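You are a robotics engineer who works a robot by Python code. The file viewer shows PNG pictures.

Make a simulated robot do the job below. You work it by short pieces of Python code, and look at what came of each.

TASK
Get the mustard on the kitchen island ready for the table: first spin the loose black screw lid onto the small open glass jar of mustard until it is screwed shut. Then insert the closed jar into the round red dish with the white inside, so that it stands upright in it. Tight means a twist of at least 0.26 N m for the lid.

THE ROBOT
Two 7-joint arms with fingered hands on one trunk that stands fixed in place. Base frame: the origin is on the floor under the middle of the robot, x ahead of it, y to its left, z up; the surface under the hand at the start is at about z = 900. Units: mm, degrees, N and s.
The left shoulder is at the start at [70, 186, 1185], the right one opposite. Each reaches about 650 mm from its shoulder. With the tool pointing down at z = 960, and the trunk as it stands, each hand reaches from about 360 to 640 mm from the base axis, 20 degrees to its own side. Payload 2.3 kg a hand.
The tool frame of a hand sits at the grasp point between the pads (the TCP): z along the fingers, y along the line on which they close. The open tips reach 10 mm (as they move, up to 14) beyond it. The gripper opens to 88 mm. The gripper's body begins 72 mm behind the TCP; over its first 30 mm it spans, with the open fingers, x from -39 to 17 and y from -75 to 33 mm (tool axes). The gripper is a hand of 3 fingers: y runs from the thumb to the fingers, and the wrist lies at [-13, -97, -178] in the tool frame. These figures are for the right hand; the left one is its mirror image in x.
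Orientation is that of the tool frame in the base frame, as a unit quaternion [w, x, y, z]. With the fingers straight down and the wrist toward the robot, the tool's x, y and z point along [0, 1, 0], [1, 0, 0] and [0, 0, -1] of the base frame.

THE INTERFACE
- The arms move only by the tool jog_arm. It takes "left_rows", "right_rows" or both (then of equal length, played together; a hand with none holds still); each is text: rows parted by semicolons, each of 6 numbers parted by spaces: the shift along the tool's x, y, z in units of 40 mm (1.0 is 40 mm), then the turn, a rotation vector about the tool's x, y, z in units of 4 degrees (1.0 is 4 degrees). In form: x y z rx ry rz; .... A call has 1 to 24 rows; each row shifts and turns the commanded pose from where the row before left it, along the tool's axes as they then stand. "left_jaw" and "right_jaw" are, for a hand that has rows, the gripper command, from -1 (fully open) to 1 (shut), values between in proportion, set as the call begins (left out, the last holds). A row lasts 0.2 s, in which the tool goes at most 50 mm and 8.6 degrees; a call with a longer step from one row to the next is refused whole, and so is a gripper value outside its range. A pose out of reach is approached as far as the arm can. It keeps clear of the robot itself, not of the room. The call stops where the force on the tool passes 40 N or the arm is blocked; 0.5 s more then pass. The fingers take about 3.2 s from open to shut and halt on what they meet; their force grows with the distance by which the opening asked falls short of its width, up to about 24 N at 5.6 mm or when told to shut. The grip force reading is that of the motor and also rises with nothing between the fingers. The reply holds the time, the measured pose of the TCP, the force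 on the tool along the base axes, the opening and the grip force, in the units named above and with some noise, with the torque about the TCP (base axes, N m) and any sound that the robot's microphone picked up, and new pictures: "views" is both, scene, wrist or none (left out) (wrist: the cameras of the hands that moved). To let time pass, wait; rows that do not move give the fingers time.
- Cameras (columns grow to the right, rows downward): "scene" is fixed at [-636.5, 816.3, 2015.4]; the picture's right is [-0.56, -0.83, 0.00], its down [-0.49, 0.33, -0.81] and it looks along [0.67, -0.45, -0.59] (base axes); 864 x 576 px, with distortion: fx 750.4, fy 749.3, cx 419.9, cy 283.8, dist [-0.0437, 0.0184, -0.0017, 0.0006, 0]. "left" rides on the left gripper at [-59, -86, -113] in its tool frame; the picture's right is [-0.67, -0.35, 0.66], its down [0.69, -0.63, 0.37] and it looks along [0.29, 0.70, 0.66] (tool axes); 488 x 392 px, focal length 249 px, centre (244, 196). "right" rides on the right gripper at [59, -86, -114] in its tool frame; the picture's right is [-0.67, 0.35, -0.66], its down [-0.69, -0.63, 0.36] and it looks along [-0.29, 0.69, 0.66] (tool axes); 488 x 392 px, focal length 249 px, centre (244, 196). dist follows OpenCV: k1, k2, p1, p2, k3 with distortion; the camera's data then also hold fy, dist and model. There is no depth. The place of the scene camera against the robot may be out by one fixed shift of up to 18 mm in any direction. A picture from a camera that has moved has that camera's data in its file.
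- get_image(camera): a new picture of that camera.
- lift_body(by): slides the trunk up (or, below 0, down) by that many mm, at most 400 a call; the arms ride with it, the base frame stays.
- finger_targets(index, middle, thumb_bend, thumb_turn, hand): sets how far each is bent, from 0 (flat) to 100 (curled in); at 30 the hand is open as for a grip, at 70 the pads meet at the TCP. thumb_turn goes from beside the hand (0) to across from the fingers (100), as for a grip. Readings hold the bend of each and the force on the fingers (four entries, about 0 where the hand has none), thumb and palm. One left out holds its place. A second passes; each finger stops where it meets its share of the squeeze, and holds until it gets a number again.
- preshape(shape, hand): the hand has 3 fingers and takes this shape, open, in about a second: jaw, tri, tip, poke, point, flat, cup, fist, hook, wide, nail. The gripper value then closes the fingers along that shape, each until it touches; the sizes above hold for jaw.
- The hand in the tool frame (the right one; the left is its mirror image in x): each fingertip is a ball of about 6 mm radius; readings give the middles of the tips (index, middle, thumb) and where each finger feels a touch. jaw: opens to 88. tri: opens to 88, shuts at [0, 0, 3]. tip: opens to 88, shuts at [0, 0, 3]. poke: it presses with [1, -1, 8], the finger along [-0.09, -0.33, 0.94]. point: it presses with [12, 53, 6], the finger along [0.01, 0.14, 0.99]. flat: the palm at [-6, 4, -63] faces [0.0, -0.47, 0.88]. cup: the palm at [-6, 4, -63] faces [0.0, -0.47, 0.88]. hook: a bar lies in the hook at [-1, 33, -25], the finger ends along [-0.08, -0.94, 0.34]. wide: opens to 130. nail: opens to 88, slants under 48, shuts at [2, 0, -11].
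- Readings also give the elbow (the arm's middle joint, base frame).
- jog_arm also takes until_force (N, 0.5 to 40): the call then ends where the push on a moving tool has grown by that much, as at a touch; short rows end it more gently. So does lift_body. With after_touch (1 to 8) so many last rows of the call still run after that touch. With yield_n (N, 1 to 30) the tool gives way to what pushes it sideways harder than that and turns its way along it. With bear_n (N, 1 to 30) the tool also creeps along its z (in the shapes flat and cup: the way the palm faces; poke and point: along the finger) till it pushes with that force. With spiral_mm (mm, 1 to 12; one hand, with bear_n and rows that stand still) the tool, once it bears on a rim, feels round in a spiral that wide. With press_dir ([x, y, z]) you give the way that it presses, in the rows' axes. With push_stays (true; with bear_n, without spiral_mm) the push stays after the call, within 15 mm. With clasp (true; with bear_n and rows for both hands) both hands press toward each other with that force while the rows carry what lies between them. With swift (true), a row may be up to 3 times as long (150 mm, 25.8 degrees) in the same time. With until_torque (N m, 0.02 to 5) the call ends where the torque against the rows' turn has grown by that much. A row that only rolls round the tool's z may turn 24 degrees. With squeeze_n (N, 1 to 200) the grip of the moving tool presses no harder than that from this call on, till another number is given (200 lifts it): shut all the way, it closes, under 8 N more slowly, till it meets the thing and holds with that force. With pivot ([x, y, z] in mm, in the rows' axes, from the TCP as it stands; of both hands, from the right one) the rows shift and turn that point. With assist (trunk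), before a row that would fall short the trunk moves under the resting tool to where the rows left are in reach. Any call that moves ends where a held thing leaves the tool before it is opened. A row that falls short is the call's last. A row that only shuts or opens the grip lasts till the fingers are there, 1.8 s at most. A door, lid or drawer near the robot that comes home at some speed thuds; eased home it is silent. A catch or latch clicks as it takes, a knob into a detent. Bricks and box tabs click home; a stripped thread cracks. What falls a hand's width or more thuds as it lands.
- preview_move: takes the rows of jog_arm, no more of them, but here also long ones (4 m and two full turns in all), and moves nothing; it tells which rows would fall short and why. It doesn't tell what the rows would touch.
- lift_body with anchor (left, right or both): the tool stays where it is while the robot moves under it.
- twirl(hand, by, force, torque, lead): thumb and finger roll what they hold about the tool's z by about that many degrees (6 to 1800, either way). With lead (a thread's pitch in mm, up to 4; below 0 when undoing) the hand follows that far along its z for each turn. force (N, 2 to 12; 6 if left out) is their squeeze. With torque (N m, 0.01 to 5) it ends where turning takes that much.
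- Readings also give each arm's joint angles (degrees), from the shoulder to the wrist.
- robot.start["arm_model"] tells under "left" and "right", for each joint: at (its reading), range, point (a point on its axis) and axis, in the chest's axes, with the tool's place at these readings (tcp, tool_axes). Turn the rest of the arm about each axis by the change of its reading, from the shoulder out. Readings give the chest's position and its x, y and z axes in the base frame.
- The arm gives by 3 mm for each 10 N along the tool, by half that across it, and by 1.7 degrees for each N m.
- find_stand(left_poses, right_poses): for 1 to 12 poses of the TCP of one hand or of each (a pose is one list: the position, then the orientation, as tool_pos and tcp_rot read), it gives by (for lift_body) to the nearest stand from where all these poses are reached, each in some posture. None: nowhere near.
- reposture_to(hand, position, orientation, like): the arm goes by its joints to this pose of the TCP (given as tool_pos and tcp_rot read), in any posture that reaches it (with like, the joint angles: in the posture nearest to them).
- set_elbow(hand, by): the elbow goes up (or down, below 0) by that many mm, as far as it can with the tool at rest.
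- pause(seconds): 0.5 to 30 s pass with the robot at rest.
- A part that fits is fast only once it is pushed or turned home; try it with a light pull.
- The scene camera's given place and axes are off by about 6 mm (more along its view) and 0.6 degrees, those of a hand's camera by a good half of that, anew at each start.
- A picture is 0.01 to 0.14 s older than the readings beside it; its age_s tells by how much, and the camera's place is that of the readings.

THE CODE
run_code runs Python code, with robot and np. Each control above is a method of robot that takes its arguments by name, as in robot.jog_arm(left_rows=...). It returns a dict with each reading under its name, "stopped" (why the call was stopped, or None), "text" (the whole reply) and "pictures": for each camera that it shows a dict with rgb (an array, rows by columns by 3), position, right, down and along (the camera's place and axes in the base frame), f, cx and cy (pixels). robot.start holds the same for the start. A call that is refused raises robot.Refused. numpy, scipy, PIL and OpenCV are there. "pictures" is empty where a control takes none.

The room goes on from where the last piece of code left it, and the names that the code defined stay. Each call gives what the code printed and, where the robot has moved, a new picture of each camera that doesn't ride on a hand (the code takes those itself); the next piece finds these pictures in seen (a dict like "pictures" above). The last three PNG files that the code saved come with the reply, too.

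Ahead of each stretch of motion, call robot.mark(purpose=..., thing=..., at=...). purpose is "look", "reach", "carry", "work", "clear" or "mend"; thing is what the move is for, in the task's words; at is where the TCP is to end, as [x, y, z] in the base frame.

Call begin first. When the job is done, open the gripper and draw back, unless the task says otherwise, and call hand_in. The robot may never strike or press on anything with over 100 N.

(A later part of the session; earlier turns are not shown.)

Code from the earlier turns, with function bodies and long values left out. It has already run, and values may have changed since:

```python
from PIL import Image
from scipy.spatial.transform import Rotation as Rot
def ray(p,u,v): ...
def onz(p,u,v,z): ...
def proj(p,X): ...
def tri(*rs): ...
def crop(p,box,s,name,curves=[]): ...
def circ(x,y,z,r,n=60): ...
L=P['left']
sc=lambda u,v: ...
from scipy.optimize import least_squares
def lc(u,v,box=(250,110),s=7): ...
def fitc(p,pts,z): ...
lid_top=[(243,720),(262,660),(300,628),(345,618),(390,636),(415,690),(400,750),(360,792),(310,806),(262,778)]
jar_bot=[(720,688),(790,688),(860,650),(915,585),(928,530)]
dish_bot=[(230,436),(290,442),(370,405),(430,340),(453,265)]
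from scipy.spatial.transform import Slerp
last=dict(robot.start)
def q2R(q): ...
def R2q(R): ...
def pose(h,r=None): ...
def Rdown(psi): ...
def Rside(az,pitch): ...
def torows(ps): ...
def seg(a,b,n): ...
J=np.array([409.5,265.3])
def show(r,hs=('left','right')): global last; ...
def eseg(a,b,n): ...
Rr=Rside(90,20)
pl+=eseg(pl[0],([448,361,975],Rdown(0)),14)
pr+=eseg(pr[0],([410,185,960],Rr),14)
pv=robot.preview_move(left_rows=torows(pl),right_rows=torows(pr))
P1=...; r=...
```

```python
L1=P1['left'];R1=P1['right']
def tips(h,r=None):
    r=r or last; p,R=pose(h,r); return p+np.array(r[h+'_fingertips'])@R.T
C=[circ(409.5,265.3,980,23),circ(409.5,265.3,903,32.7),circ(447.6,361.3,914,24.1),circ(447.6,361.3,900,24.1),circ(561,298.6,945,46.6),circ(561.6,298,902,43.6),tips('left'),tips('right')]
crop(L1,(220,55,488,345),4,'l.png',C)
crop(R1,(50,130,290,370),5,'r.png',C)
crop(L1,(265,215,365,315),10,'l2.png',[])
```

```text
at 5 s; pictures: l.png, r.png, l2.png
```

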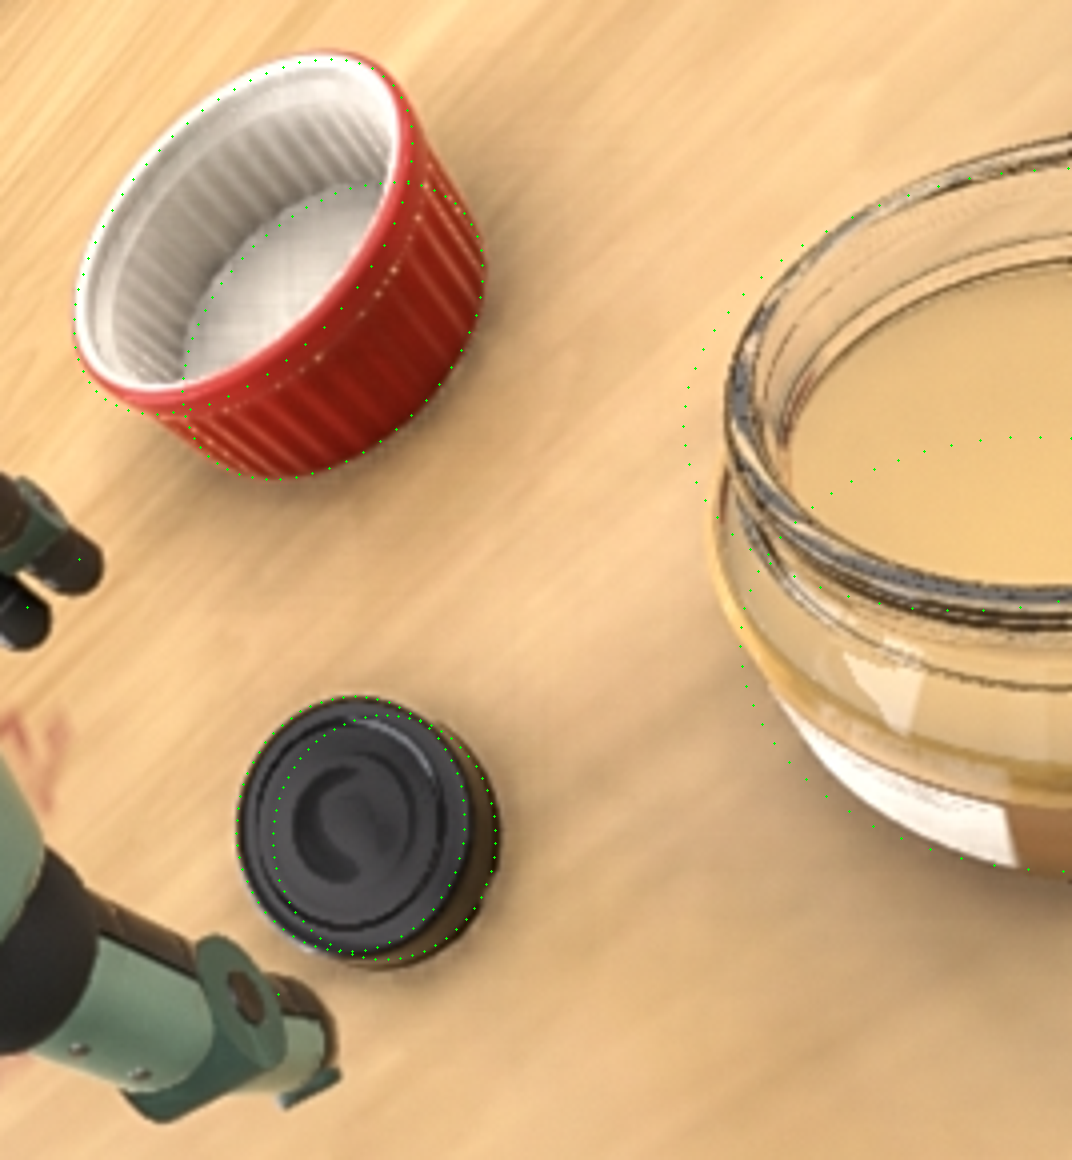

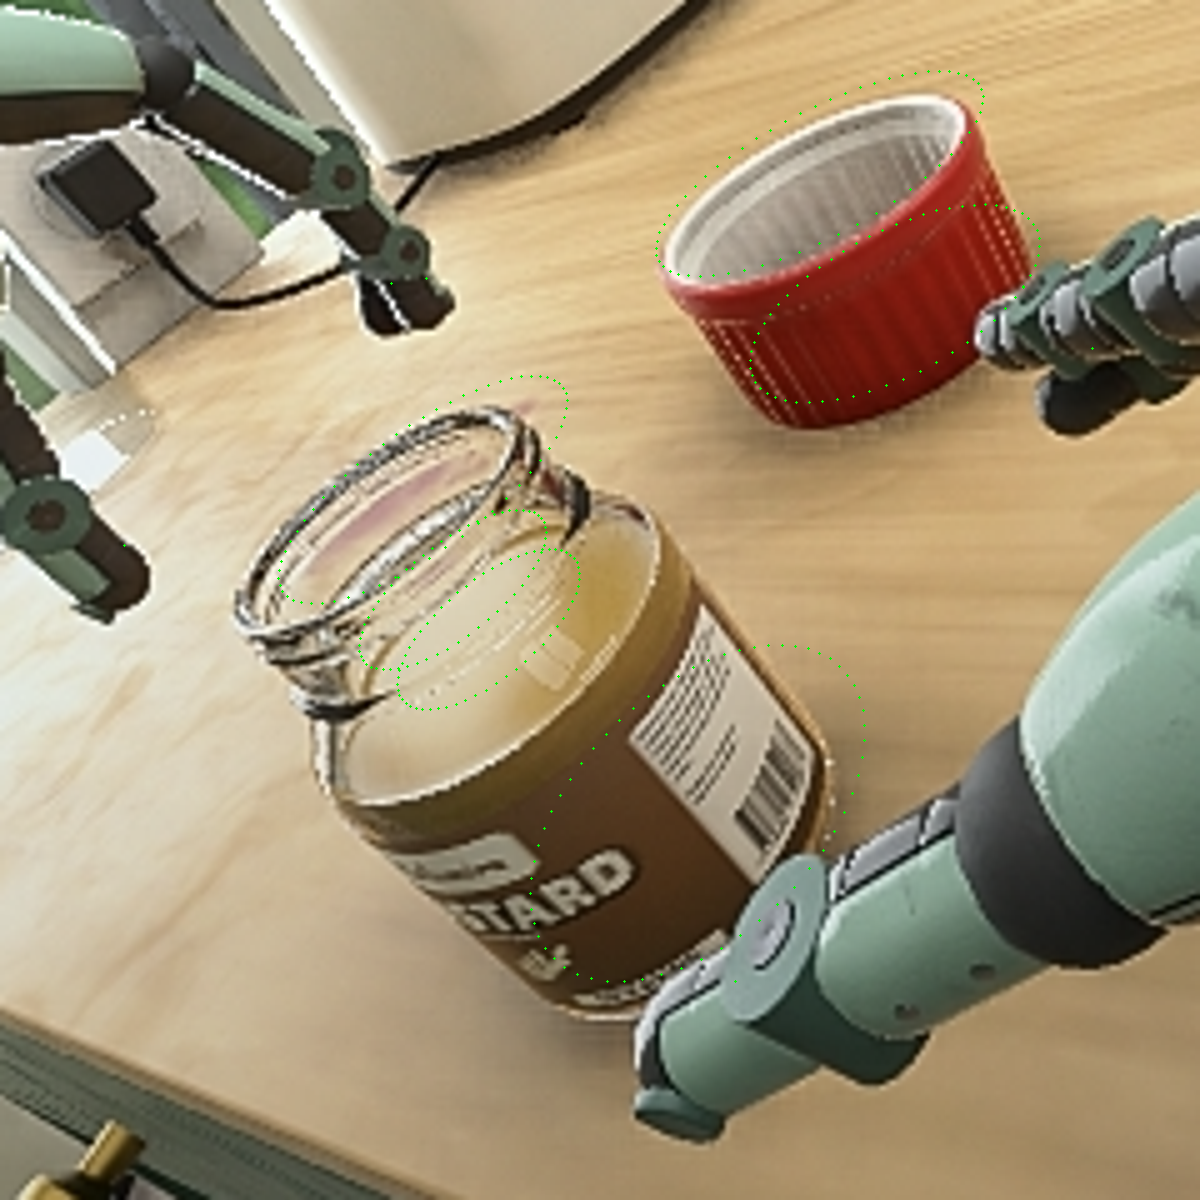

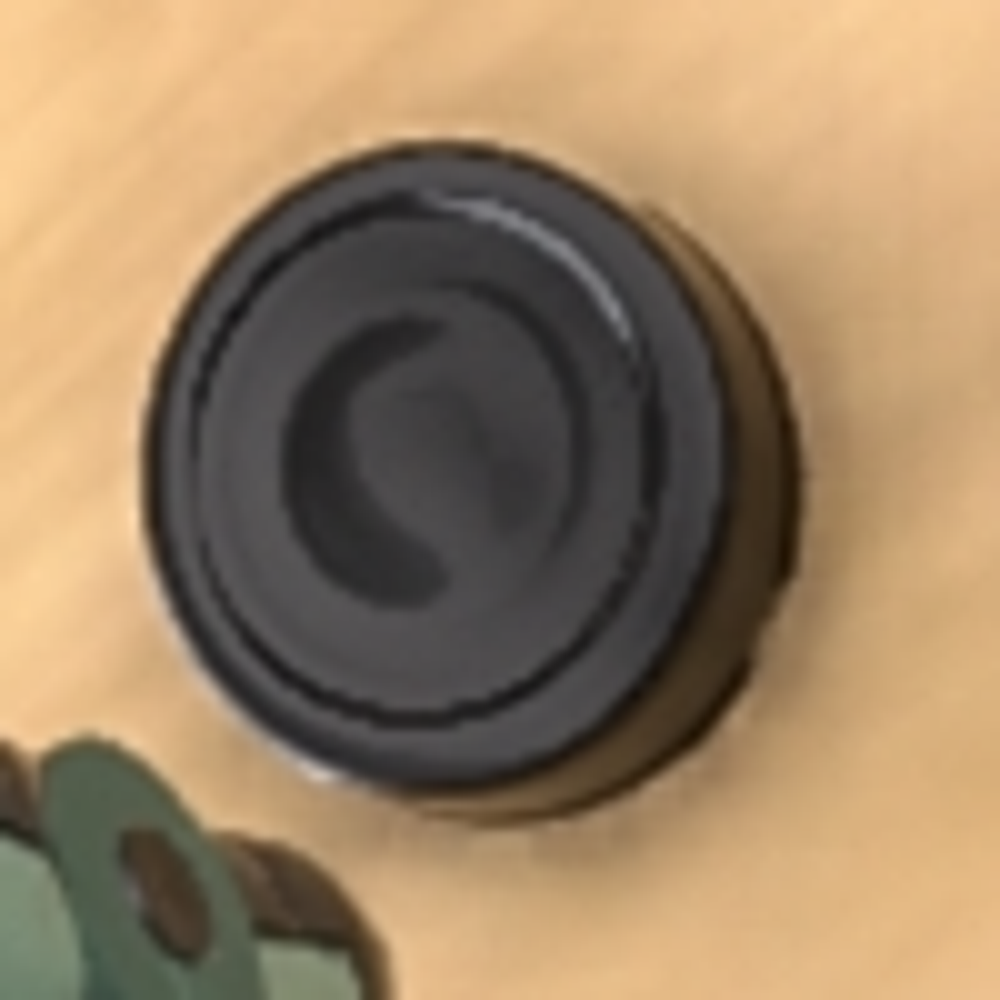

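```python
def ball(p,X,r=6,n=24):
    d=X-p['position']; d/=np.linalg.norm(d); a=np.cross(d,[0,0,1]); a/=np.linalg.norm(a); b=np.cross(d,a)
    t=np.linspace(0,2*np.pi,n,endpoint=False); return X+r*(np.outer(np.cos(t),a)+np.outer(np.sin(t),b))
TL=tips('left');TR=tips('right')
crop(L1,(190,160,320,350),6,'l.png',[ball(L1,X) for X in TL]+[TL])
crop(R1,(160,170,290,370),6,'r.png',[ball(R1,X) for X in TR]+[TR])
crop(R1,(40,160,190,290),8,'r2.png',[ball(R1,X) for X in TL]+[TL])
print(proj(L1,TL),proj(R1,TR),proj(R1,TL))
```

```text
[[239.47622776 194.35344861]
 [226.45315897 206.46697924]
 [289.10295387 303.08189996]] [[254.23695837 187.07723421]
 [267.98863895 199.23675481]
 [196.65813078 325.75155978]] [[134.89727952 185.29930036]
 [127.70162912 186.21681419]
 [ 74.40378591 238.69335198]]
at 5 s; pictures: l.png, r.png, r2.png
```

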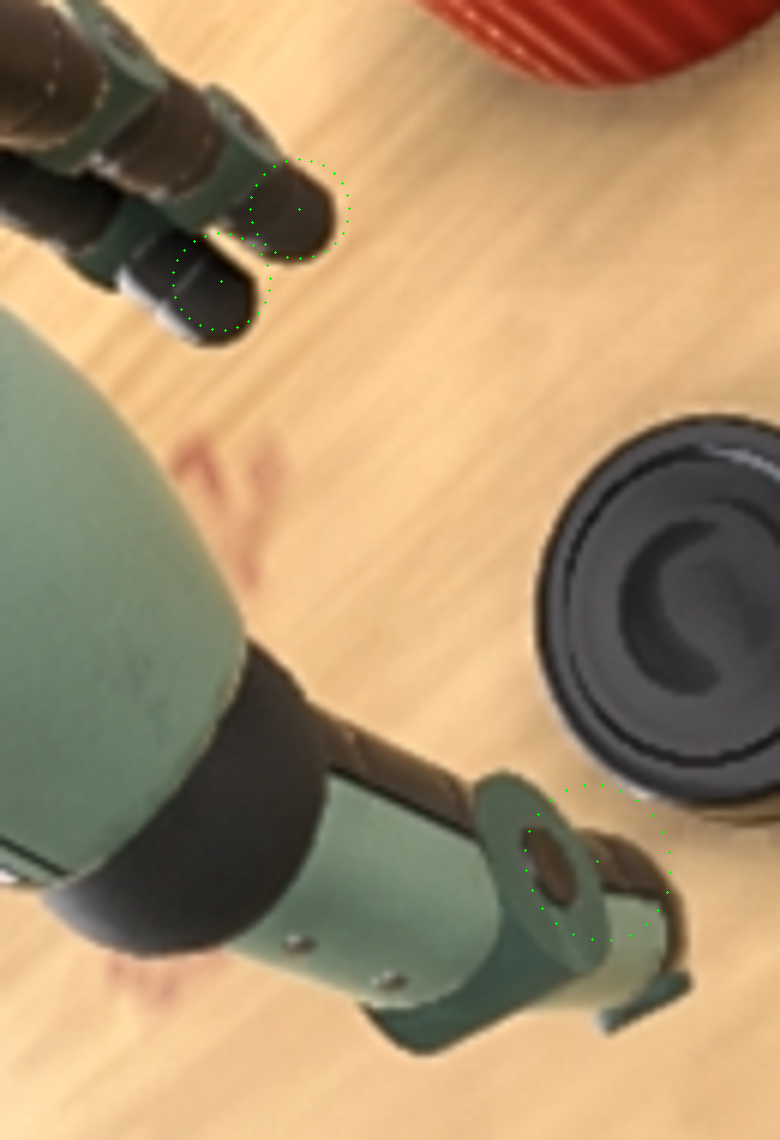

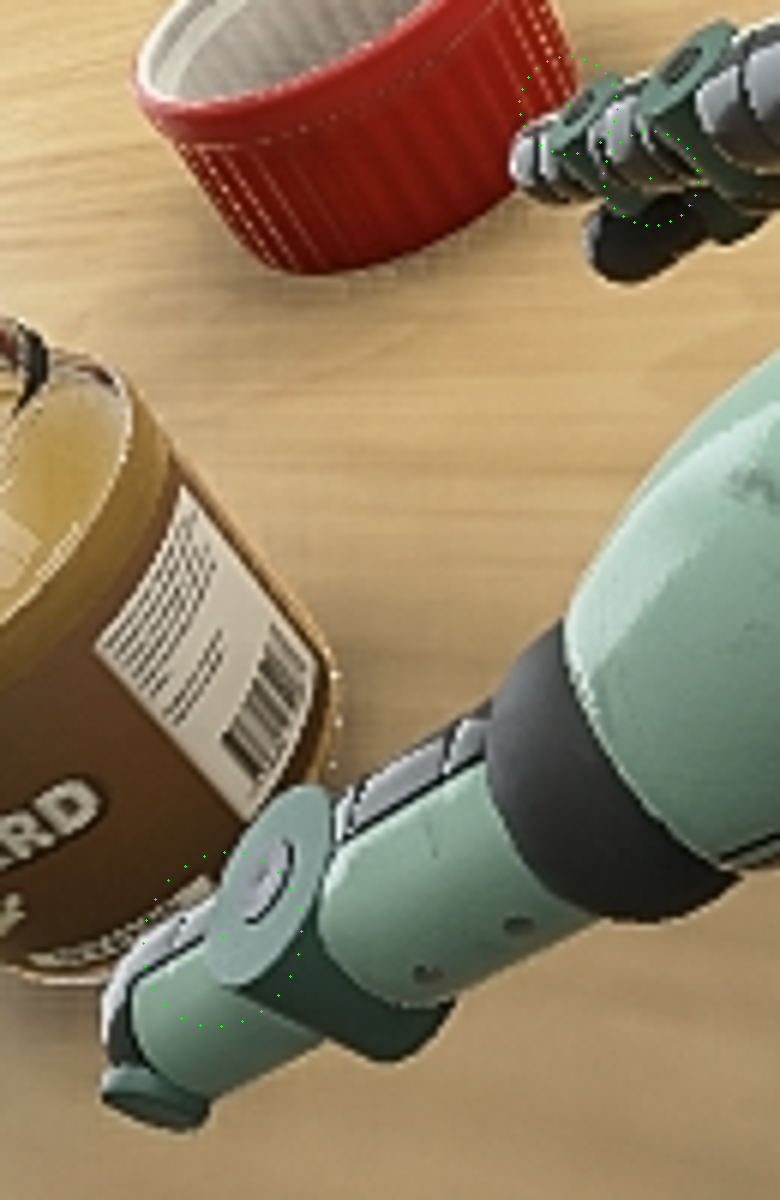

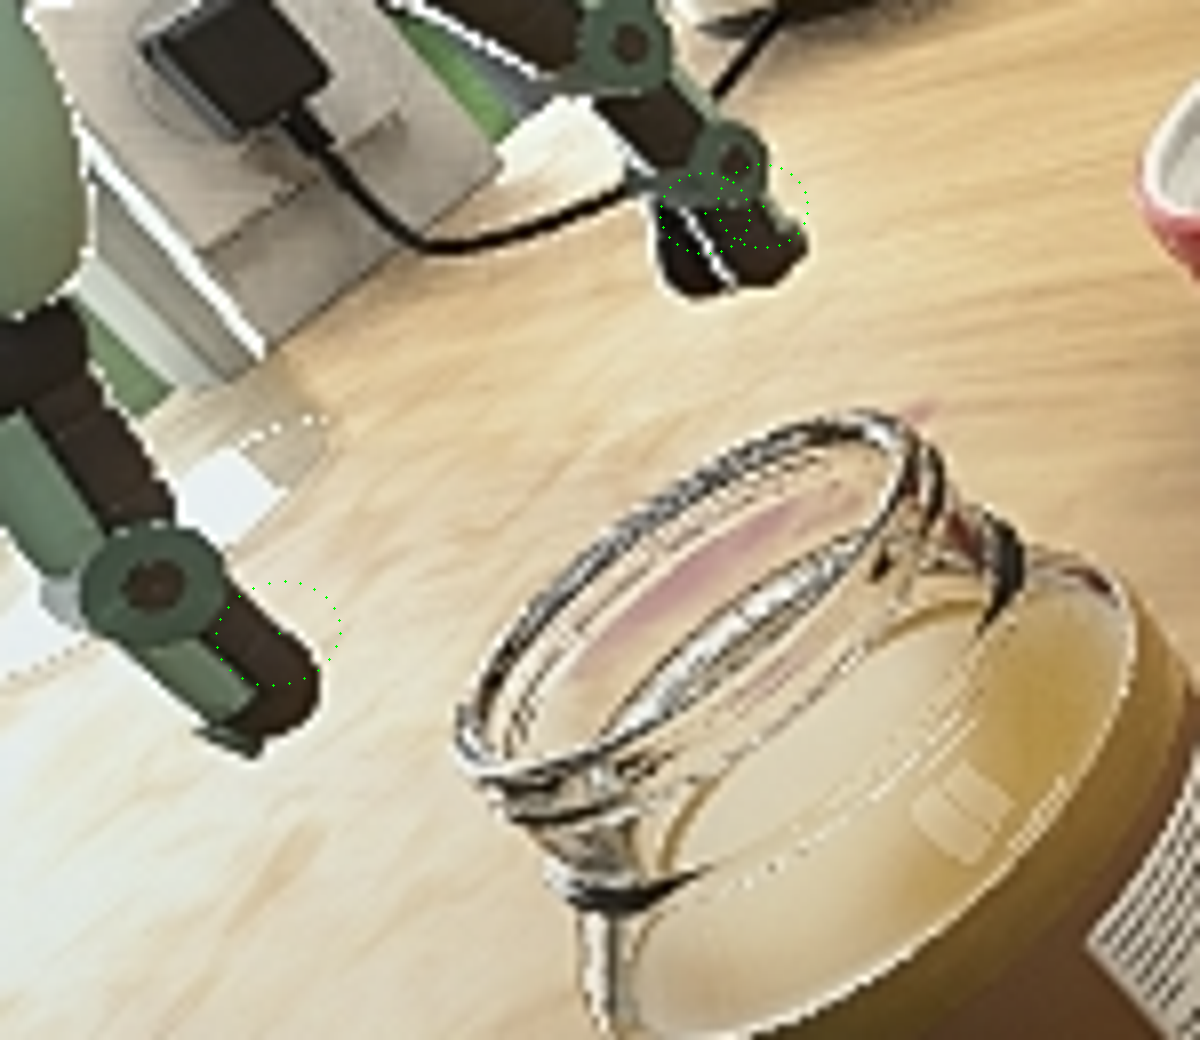

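```python
def adj(p,a):
    B=np.stack([p['right'],p['down'],p['along']],1); q=dict(p)
    q['position']=p['position']+B@a[:3]; B2=B@Rot.from_rotvec(np.radians(a[3:6])).as_matrix()
    q['right'],q['down'],q['along']=B2.T; return q
def px(l,box,s): return np.array([lc(*q,box,s) for q in l])
def cdist(p,c,uv):
    C=proj(p,circ(*c,n=180)); A=C;B=np.roll(C,-1,0);D=B-A
    out=[]
    for q in uv:
        t=np.clip(((q-A)*D).sum(1)/(D*D).sum(1),0,1); E=q-(A+t[:,None]*D); d=np.linalg.norm(E,axis=1); i=d.argmin()
        out.append(d[i]*np.sign(D[i,0]*E[i,1]-D[i,1]*E[i,0]))
    return np.array(out)
b0=((250,110),7);b1=((220,55),4);b2=((40,160),8);b3=((50,130),5);b4=((265,215),10)
pobs=[('l',L1,TL,px([(286,214),(209,298),(602,920)],(190,160),6),[1,1,3]),
      ('r',R1,TR,px([(558,160),(632,236),(187,1000)],(160,170),6),[1,1,3]),
      ('r',R1,TL,px([(748,248),(698,258),(250,683)],*b2),[1,1,2])]
cobs=[('l',L,'jt',px([(507,420),(535,345),(590,298),(650,283),(712,305),(742,355),(718,420),(660,475),(590,498),(527,478)],*b0),.8),
('l',L1,'jt',px([(1065,143),(950,177),(850,228),(780,295),(740,380),(750,460),(800,520),(880,567),(960,590),(1060,597)],*b1),2),
('r',R1,'jt',px([(472,725),(510,655),(600,560),(700,485),(790,437),(860,420),(902,450),(880,520),(680,710),(580,762),(500,772)],*b2),1.2),
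('l',L,'dt',px([(93,290),(122,192),(200,113),(290,83),(352,110),(372,170),(340,255),(270,330),(180,372),(115,345)],*b0),.8),
('l',L1,'dt',px([(78,310),(110,215),(190,120),(280,63),(345,57),(392,105),(392,190),(340,285),(250,360),(160,391),(100,372)],*b1),1),
('r',R1,'dt',px([(666,262),(700,205),(790,140),(880,102),(940,96),(965,120),(930,180),(850,237),(760,277),(695,285)],*b3),1),
('l',L,'lt',px(lid_top,*b0),.8),
('l',L1,'lt',px([(140,480),(180,310),(290,185),(440,140),(590,180),(700,300),(735,450),(690,620),(570,750),(420,795),(270,745),(175,620)],*b4),1),
('l',L1,'lb',px([(803,480),(780,600),(690,750),(590,810),(490,826),(770,330)],*b4),1),
('l',L1,'db',px([(215,465),(280,478),(370,448),(450,365),(485,270)],*b1),1),
('r',R1,'db',px([(775,422),(830,426),(900,405),(970,362)],*b3),1),
('l',L,'db',px(dish_bot,*b0),1),('l',L,'jb',px(jar_bot,*b0),1),
('r',R1,'jb',px([(570,1013),(620,1022),(832,790),(825,840)],*b3),1.5)]
names='jx jy jz jr jR dx dy dz dr dR lx ly lz lr T'.split()
def model(x):
    jx,jy,jz,jr,jR,dx,dy,dz,dr,dR,lx,ly,lz,lr,T=x[12:27]
    return dict(jt=(jx,jy,jz,jr),jb=(jx,jy,T+3,jR),dt=(dx,dy,dz,dr),db=(dx,dy,T+2,dR),lt=(lx,ly,lz,lr),lb=(lx,ly,T+.5,lr+.4))
def res(x):
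    A={'l':x[:6],'r':x[6:12]};M=model(x);o=[x[:12]/np.array([3,3,4,.35,.35,.35]*2)]
    for c,p,X,uv,s in pobs: o.append(((proj(adj(p,A[c]),X)-uv)/np.array(s)[:,None]).ravel())
    for c,p,k,uv,s in cobs: o.append(cdist(adj(p,A[c]),M[k],uv)/s)
    return np.concatenate(o)
x0=np.r_[np.zeros(12),409.5,265,980,22,32.5,561,298,946,45,43,448,361,914,24,900]
f=least_squares(res,x0,loss='soft_l1'); X=f.x
sd=np.sqrt(np.diag(np.linalg.inv(f.jac.T@f.jac)))
print(X[:6].round(2),X[6:12].round(2)); print([(n,round(a,1),round(b,1)) for n,a,b in zip(names,X[12:].tolist(),sd[12:].tolist())]); print(np.sqrt((f.fun**2).mean()),f.fun[12:30].round(1))
C=[circ(*c) for c in model(X).values()]
crop(adj(L1,X[:6]),(220,55,488,345),4,'l.png',C+[TL])
crop(adj(R1,X[6:12]),(50,130,290,370),5,'r.png',C+[TL,TR])
```

```text
[ 0.78 -0.76  5.58  0.17  0.17  0.06] [ 2.1  -6.65  0.18  0.01 -0.08 -0.07]
[('jx', 407.1, 1.0), ('jy', 264.5, 1.0), ('jz', 984.8, 0.9), ('jr', 21.2, 0.2), ('jR', 29.9, 0.7), ('dx', 561.0, 1.4), ('dy', 296.7, 1.0), ('dz', 946.5, 1.1), ('dr', 42.8, 0.4), ('dR', 43.3, 1.0), ('lx', 449.3, 1.3), ('ly', 359.7, 1.0), ('lz', 913.5, 1.7), ('lr', 24.2, 0.3), ('T', 900.8, 1.5)]
0.5071610554771795 [ 0.2  0.9 -0.3 -0.6 -0.3 -0.8 -0.9 -0.1  0.6 -0.8  0.5  1.3  0.3  0.4
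 -0.6 -0.1  0.8  0.4]
at 5 s; pictures: l.png, r.png
```

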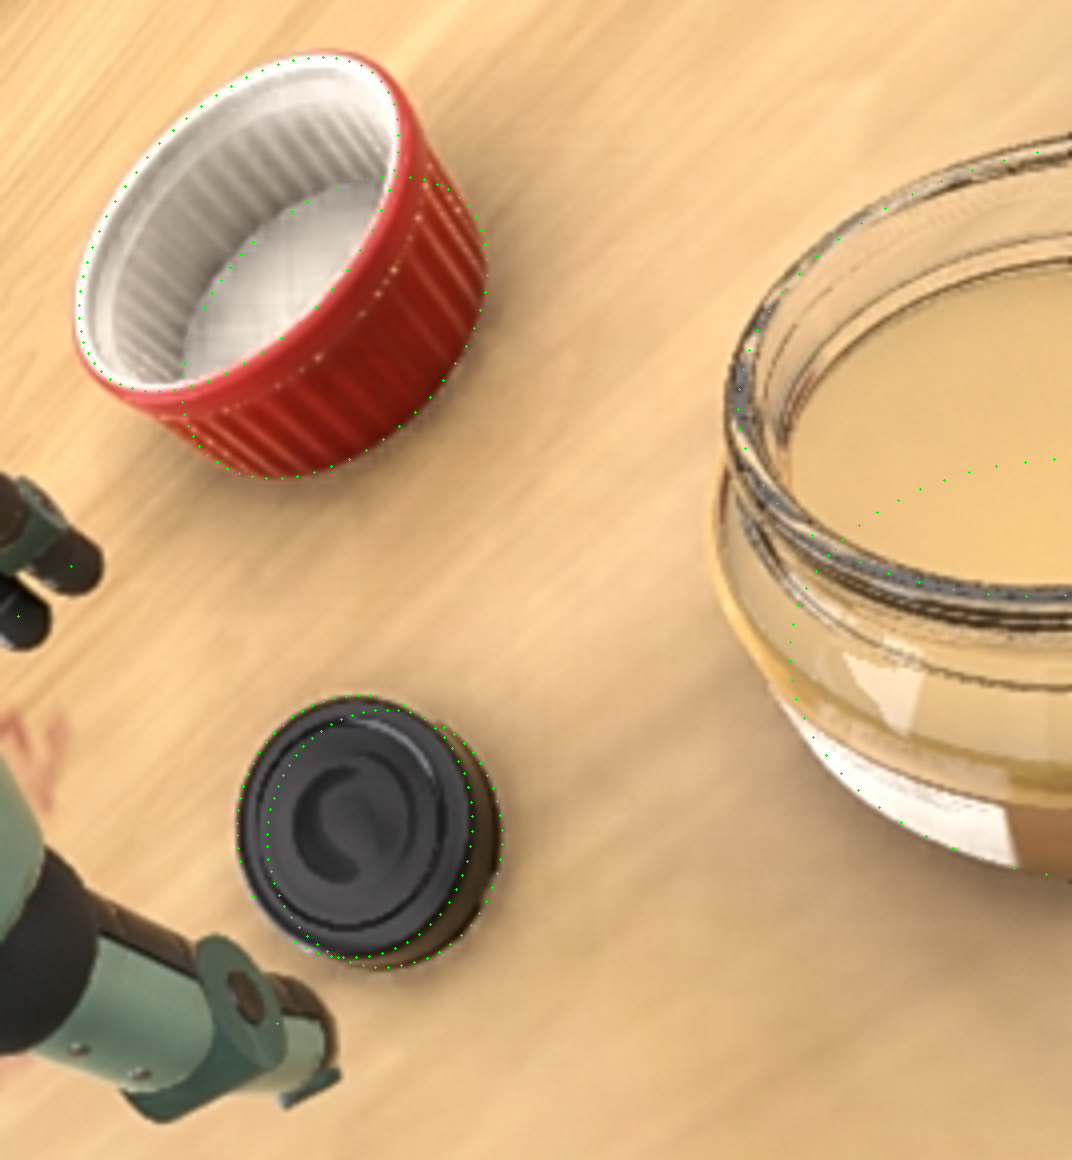

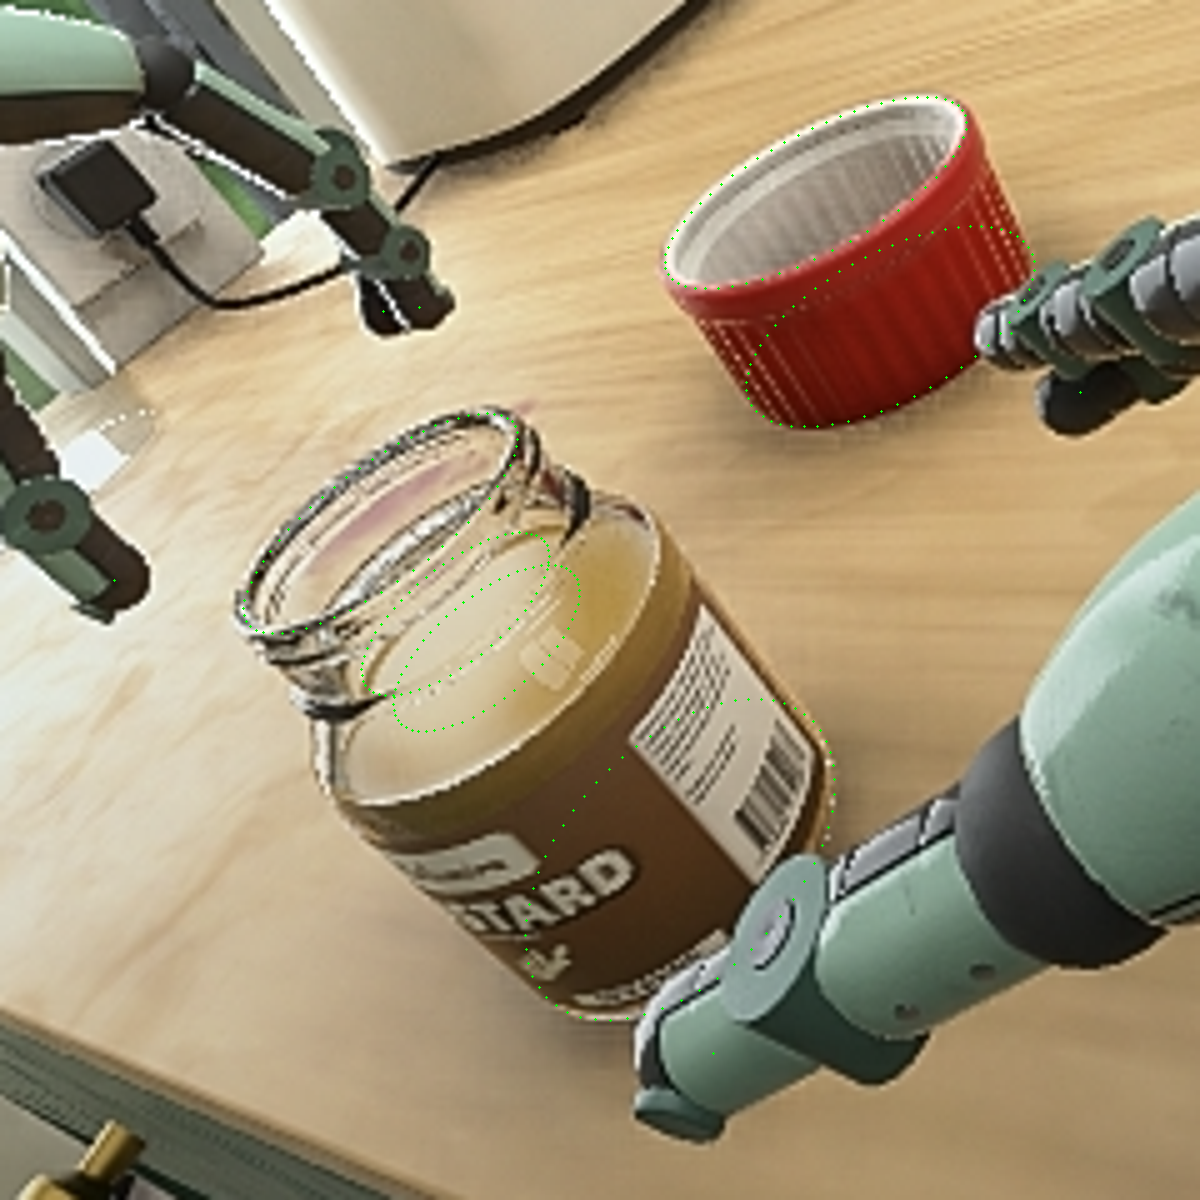

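```python
AL=X[:6].copy();AR=X[6:12].copy()
robot.mark(purpose='reach',thing='black screw lid (left hand) and mustard jar (right hand)',at=[449.5,359.2,912.5])
pl=[pose('left')]; pl+=eseg(pl[0],([449.5,359.2,912.8],Rdown(0)),7)
pr=[pose('right')]; pr+=eseg(pr[0],([407.3,265.5,935],Rr),7)
pv=robot.preview_move(left_rows=torows(pl),right_rows=torows(pr)); print(pv['text'])
if 'short' not in pv['text']:
    r=robot.jog_arm(left_rows=torows(pl),right_rows=torows(pr),views='both'); show(r)
    P2=r['pictures'];L2=adj(P2['left'],AL);R2=adj(P2['right'],AR)
    crop(L2,(0,0,488,392),2,'l.png',C+[tips('left'),tips('right')])
    crop(R2,(0,0,488,392),2,'r.png',C+[tips('left'),tips('right')])
```

```text
every row is in reach
left fingertips at the last pose, as now bent (base frame): [[490.0, 352.0, 909.0], [490.0, 366.0, 909.0], [407.0, 358.0, 909.0]]
right fingertips at the last pose, as now bent (base frame): [[457.0, 269.0, 939.0], [458.0, 265.0, 926.0], [358.0, 267.0, 935.0]]
t 7.4 stopped None
   left_tool_pos: [448.6, 358.2, 912.3]
   left_tcp_rot: [0.003, 0.708, 0.707, -0.001]
   left_contact_force: [-0.1, 0.6, -0.4]
   left_wrist_torque: [0.0, 0.0, -0.02]
   left_grip_width: 69.7
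   left_grip_force: 0.0
   left_shape: jaw
   left_bend: [38.0, 38.0, 38.0, 98.0]
   left_finger forces: [0.1, 0.0, 0.0, 0.0, 0.0, 0.1]
   left_fingertips: [[-4.9, 40.7, 3.0], [8.9, 41.2, 2.5], [-0.1, -41.7, 3.6]]
   left_joint angles: [112.4, 1.3, -49.0, 93.7, -67.7, 52.6, 71.8]
   left_elbow: [290.5, 209.3, 1218.0]
   right_tool_pos: [407.8, 265.9, 934.1]
   right_tcp_rot: [-0.404, 0.578, 0.581, 0.407]
   right_contact_force: [0.1, 0.5, -0.8]
   right_wrist_torque: [0.0, 0.0, 0.01]
   right_grip_width: 87.8
   right_grip_force: 0.1
   right_shape: jaw
   right_bend: [30.0, 30.0, 30.0, 97.0]
   right_finger forces: [0.1, 0.1, 0.0, 0.0, 0.1, 0.0]
   right_fingertips: [[6.1, 48.5, 2.5], [-8.9, 50.6, 2.6], [-0.9, -51.0, 1.5]]
   right_joint angles: [58.3, -13.7, 86.4, 64.1, -14.6, 29.9, -21.4]
   right_elbow: [252.9, -110.2, 1029.8]
   left joints allow a turn about the tool's z of: [60.0, -50.0]
   right joints allow a turn about the tool's z of: [50.0, -10.0]
   trunk travel left (down, up): [-703.0, 137.0]
   chest position: [6.1, 3.6, 1146.5]
at 7 s; pictures: scene, l.png, r.png
```

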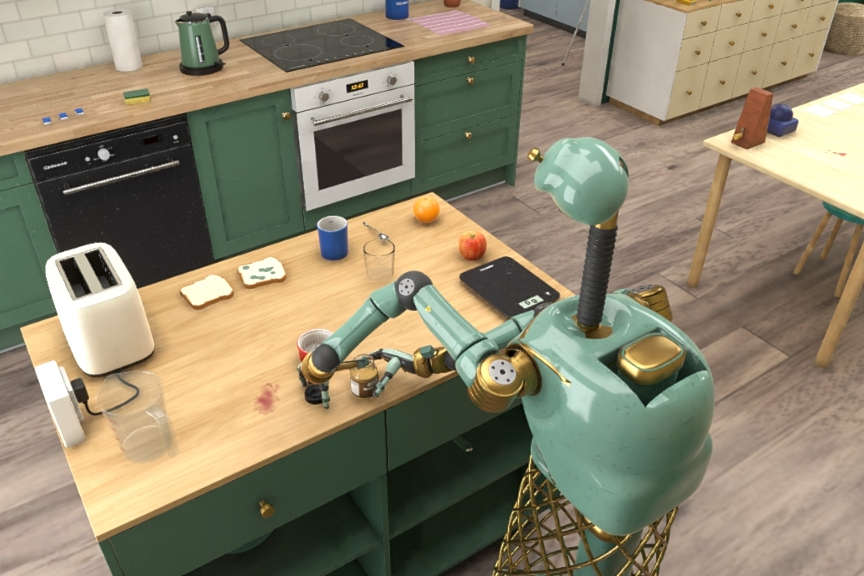

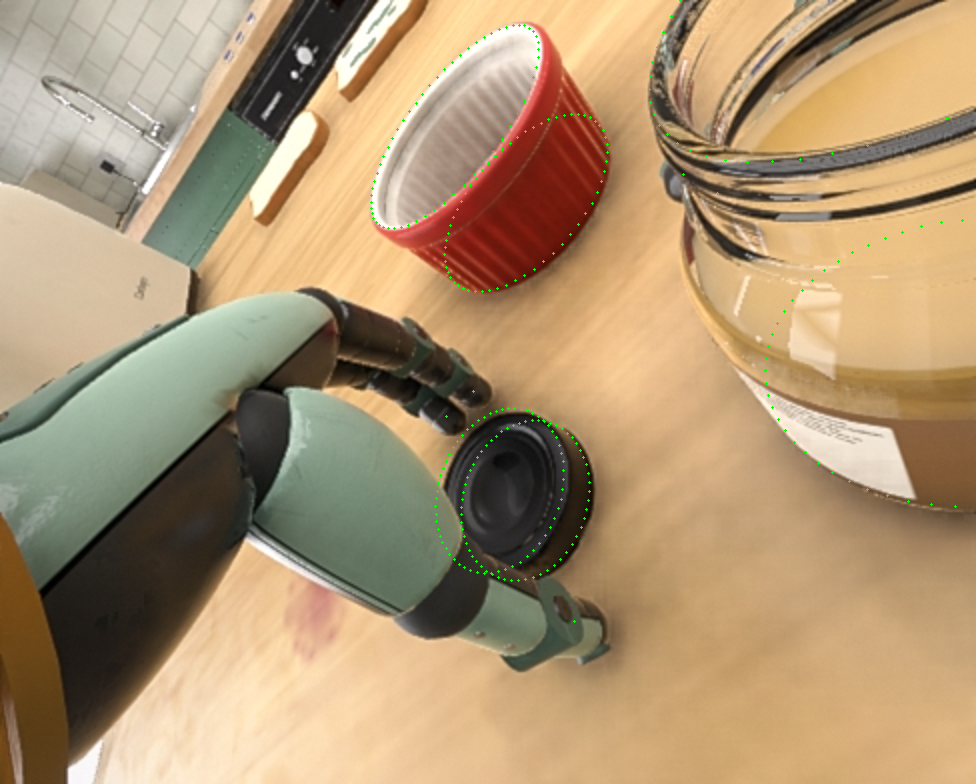

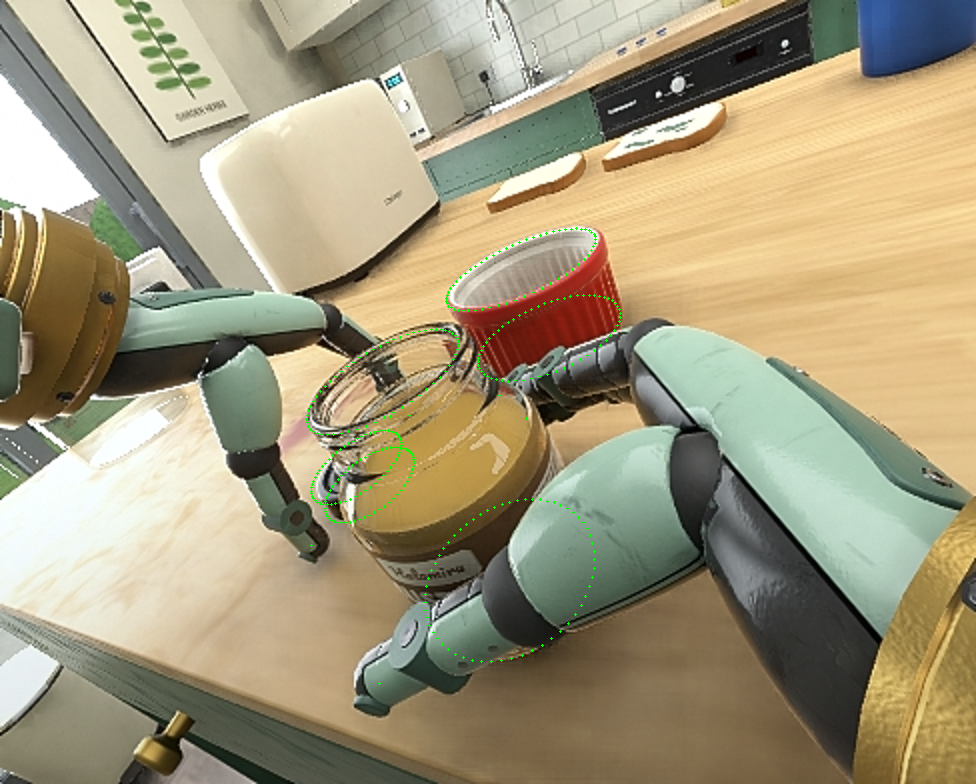

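```python
crop(L2,(205,185,315,305),9,'l.png',[circ(*model(X)['lt']),circ(*model(X)['lb']),tips('left')])
crop(R2,(135,150,295,300),7,'r.png',[circ(*model(X)['jt']),tips('left')])
```

```text
at 7 s; pictures: l.png, r.png
```

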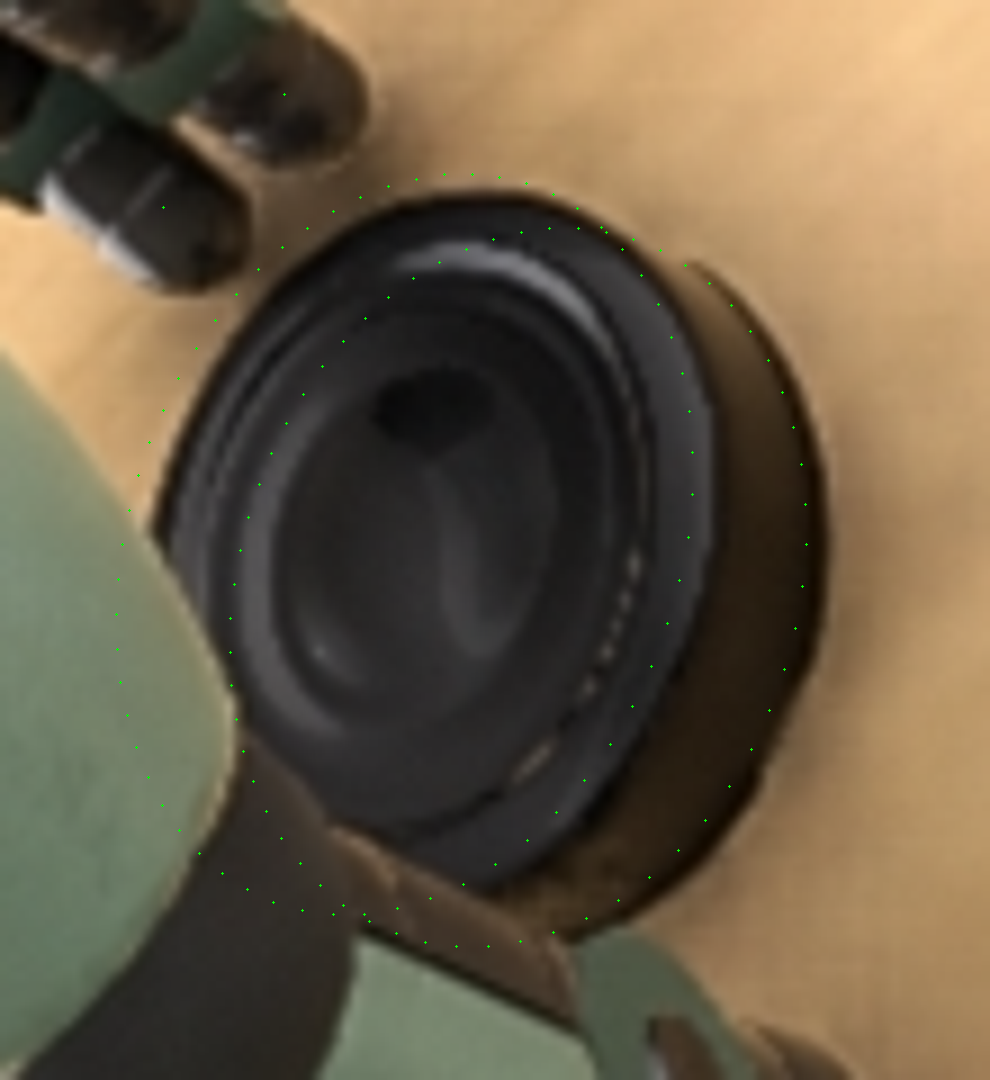

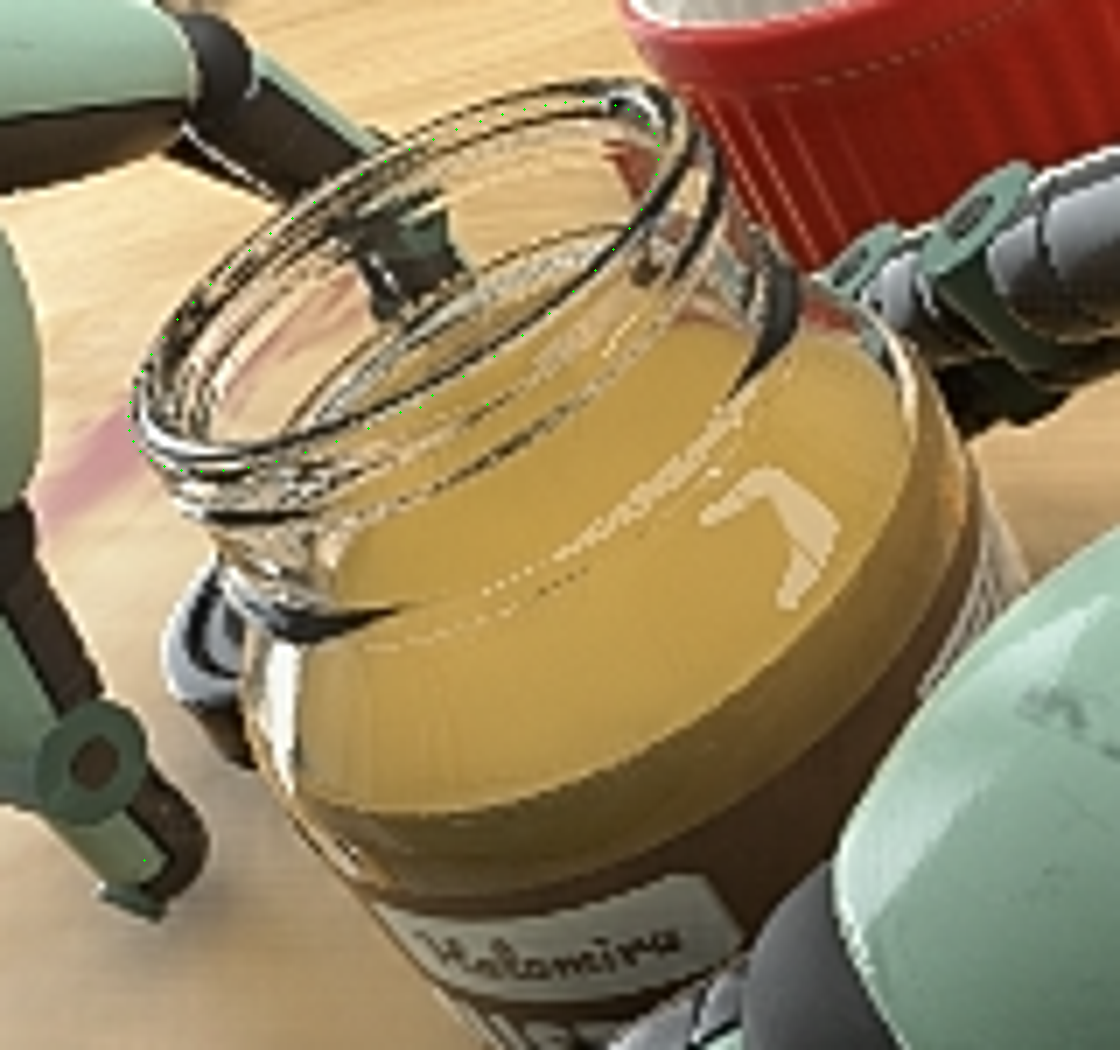

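```python
robot.mark(purpose='reach',thing='black screw lid (left hand) and mustard jar (right hand)',at=[449,358.5,911.5])
r=robot.jog_arm(left_rows='0 0 0.025 0 0 0; 0 0 0 0 0 0; 0 0 0 0 0 0; 0 0 0 0 0 0; 0 0 0 0 0 0; 0 0 0 0 0 0',right_rows='; '.join(['0 0 0 0 0 0']*6),left_jaw=1,right_jaw=1,views='both'); show(r)
P3=r['pictures'];L3=adj(P3['left'],AL);R3=adj(P3['right'],AR)
crop(L3,(0,0,488,392),2,'l.png',C+[tips('left'),tips('right')])
crop(R3,(0,0,488,392),2,'r.png',C+[tips('left'),tips('right')])
```

```text
t 10.9 stopped None
   left_tool_pos: [448.5, 357.0, 911.9]
   left_tcp_rot: [0.003, 0.708, 0.707, -0.001]
   left_contact_force: [0.2, -0.6, -0.2]
   left_mean force: [0.03, 0.14, -0.19]
   left_wrist_torque: [-0.03, 0.0, -0.02]
   left_grip_width: 37.1
   left_grip_force: 24.3
   left_shape: jaw
   left_bend: [53.0, 52.0, 53.0, 100.0]
   left_finger forces: [14.7, 8.8, 0.0, 0.0, 23.3, 0.0]
   left_fingertips: [[-4.9, 25.1, 2.1], [10.2, 26.1, 3.1], [0.3, -28.8, 3.2]]
   left_touch: [[-3.8, 21.0, 3.3], [9.0, 22.9, 3.1], [0.4, -26.2, 1.5]]
   left_joint angles: [112.4, 1.0, -48.8, 93.9, -67.4, 52.4, 71.7]
   left_elbow: [288.0, 207.8, 1217.1]
   right_tool_pos: [407.3, 266.0, 935.6]
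   right_tcp_rot: [-0.404, 0.579, 0.581, 0.405]
   right_contact_force: [-0.2, 0.6, -0.4]
   right_mean force: [0.02, 1.18, 0.73]
   right_wrist_torque: [-0.01, 0.01, -0.02]
   right_grip_width: 47.2
   right_grip_force: 24.2
   right_shape: jaw
   right_bend: [47.0, 46.0, 52.0, 100.0]
   right_finger forces: [14.2, 8.2, 0.1, 0.0, 23.0, 0.0]
   right_fingertips: [[5.6, 32.2, 3.1], [-9.5, 33.5, 2.7], [0.4, -32.7, 2.9]]
   right_touch: [[5.2, 29.5, 1.1], [-9.2, 29.0, 3.4], [-0.1, -29.1, 2.3]]
   right_joint angles: [58.5, -13.5, 86.4, 64.3, -14.4, 29.9, -21.4]
   right_elbow: [252.9, -110.2, 1029.8]
   left joints allow a turn about the tool's z of: [60.0, -50.0]
   right joints allow a turn about the tool's z of: [50.0, -10.0]
   trunk travel left (down, up): [-703.0, 137.0]
   chest position: [5.9, 4.0, 1146.5]
at 11 s; pictures: scene, l.png, r.png
```

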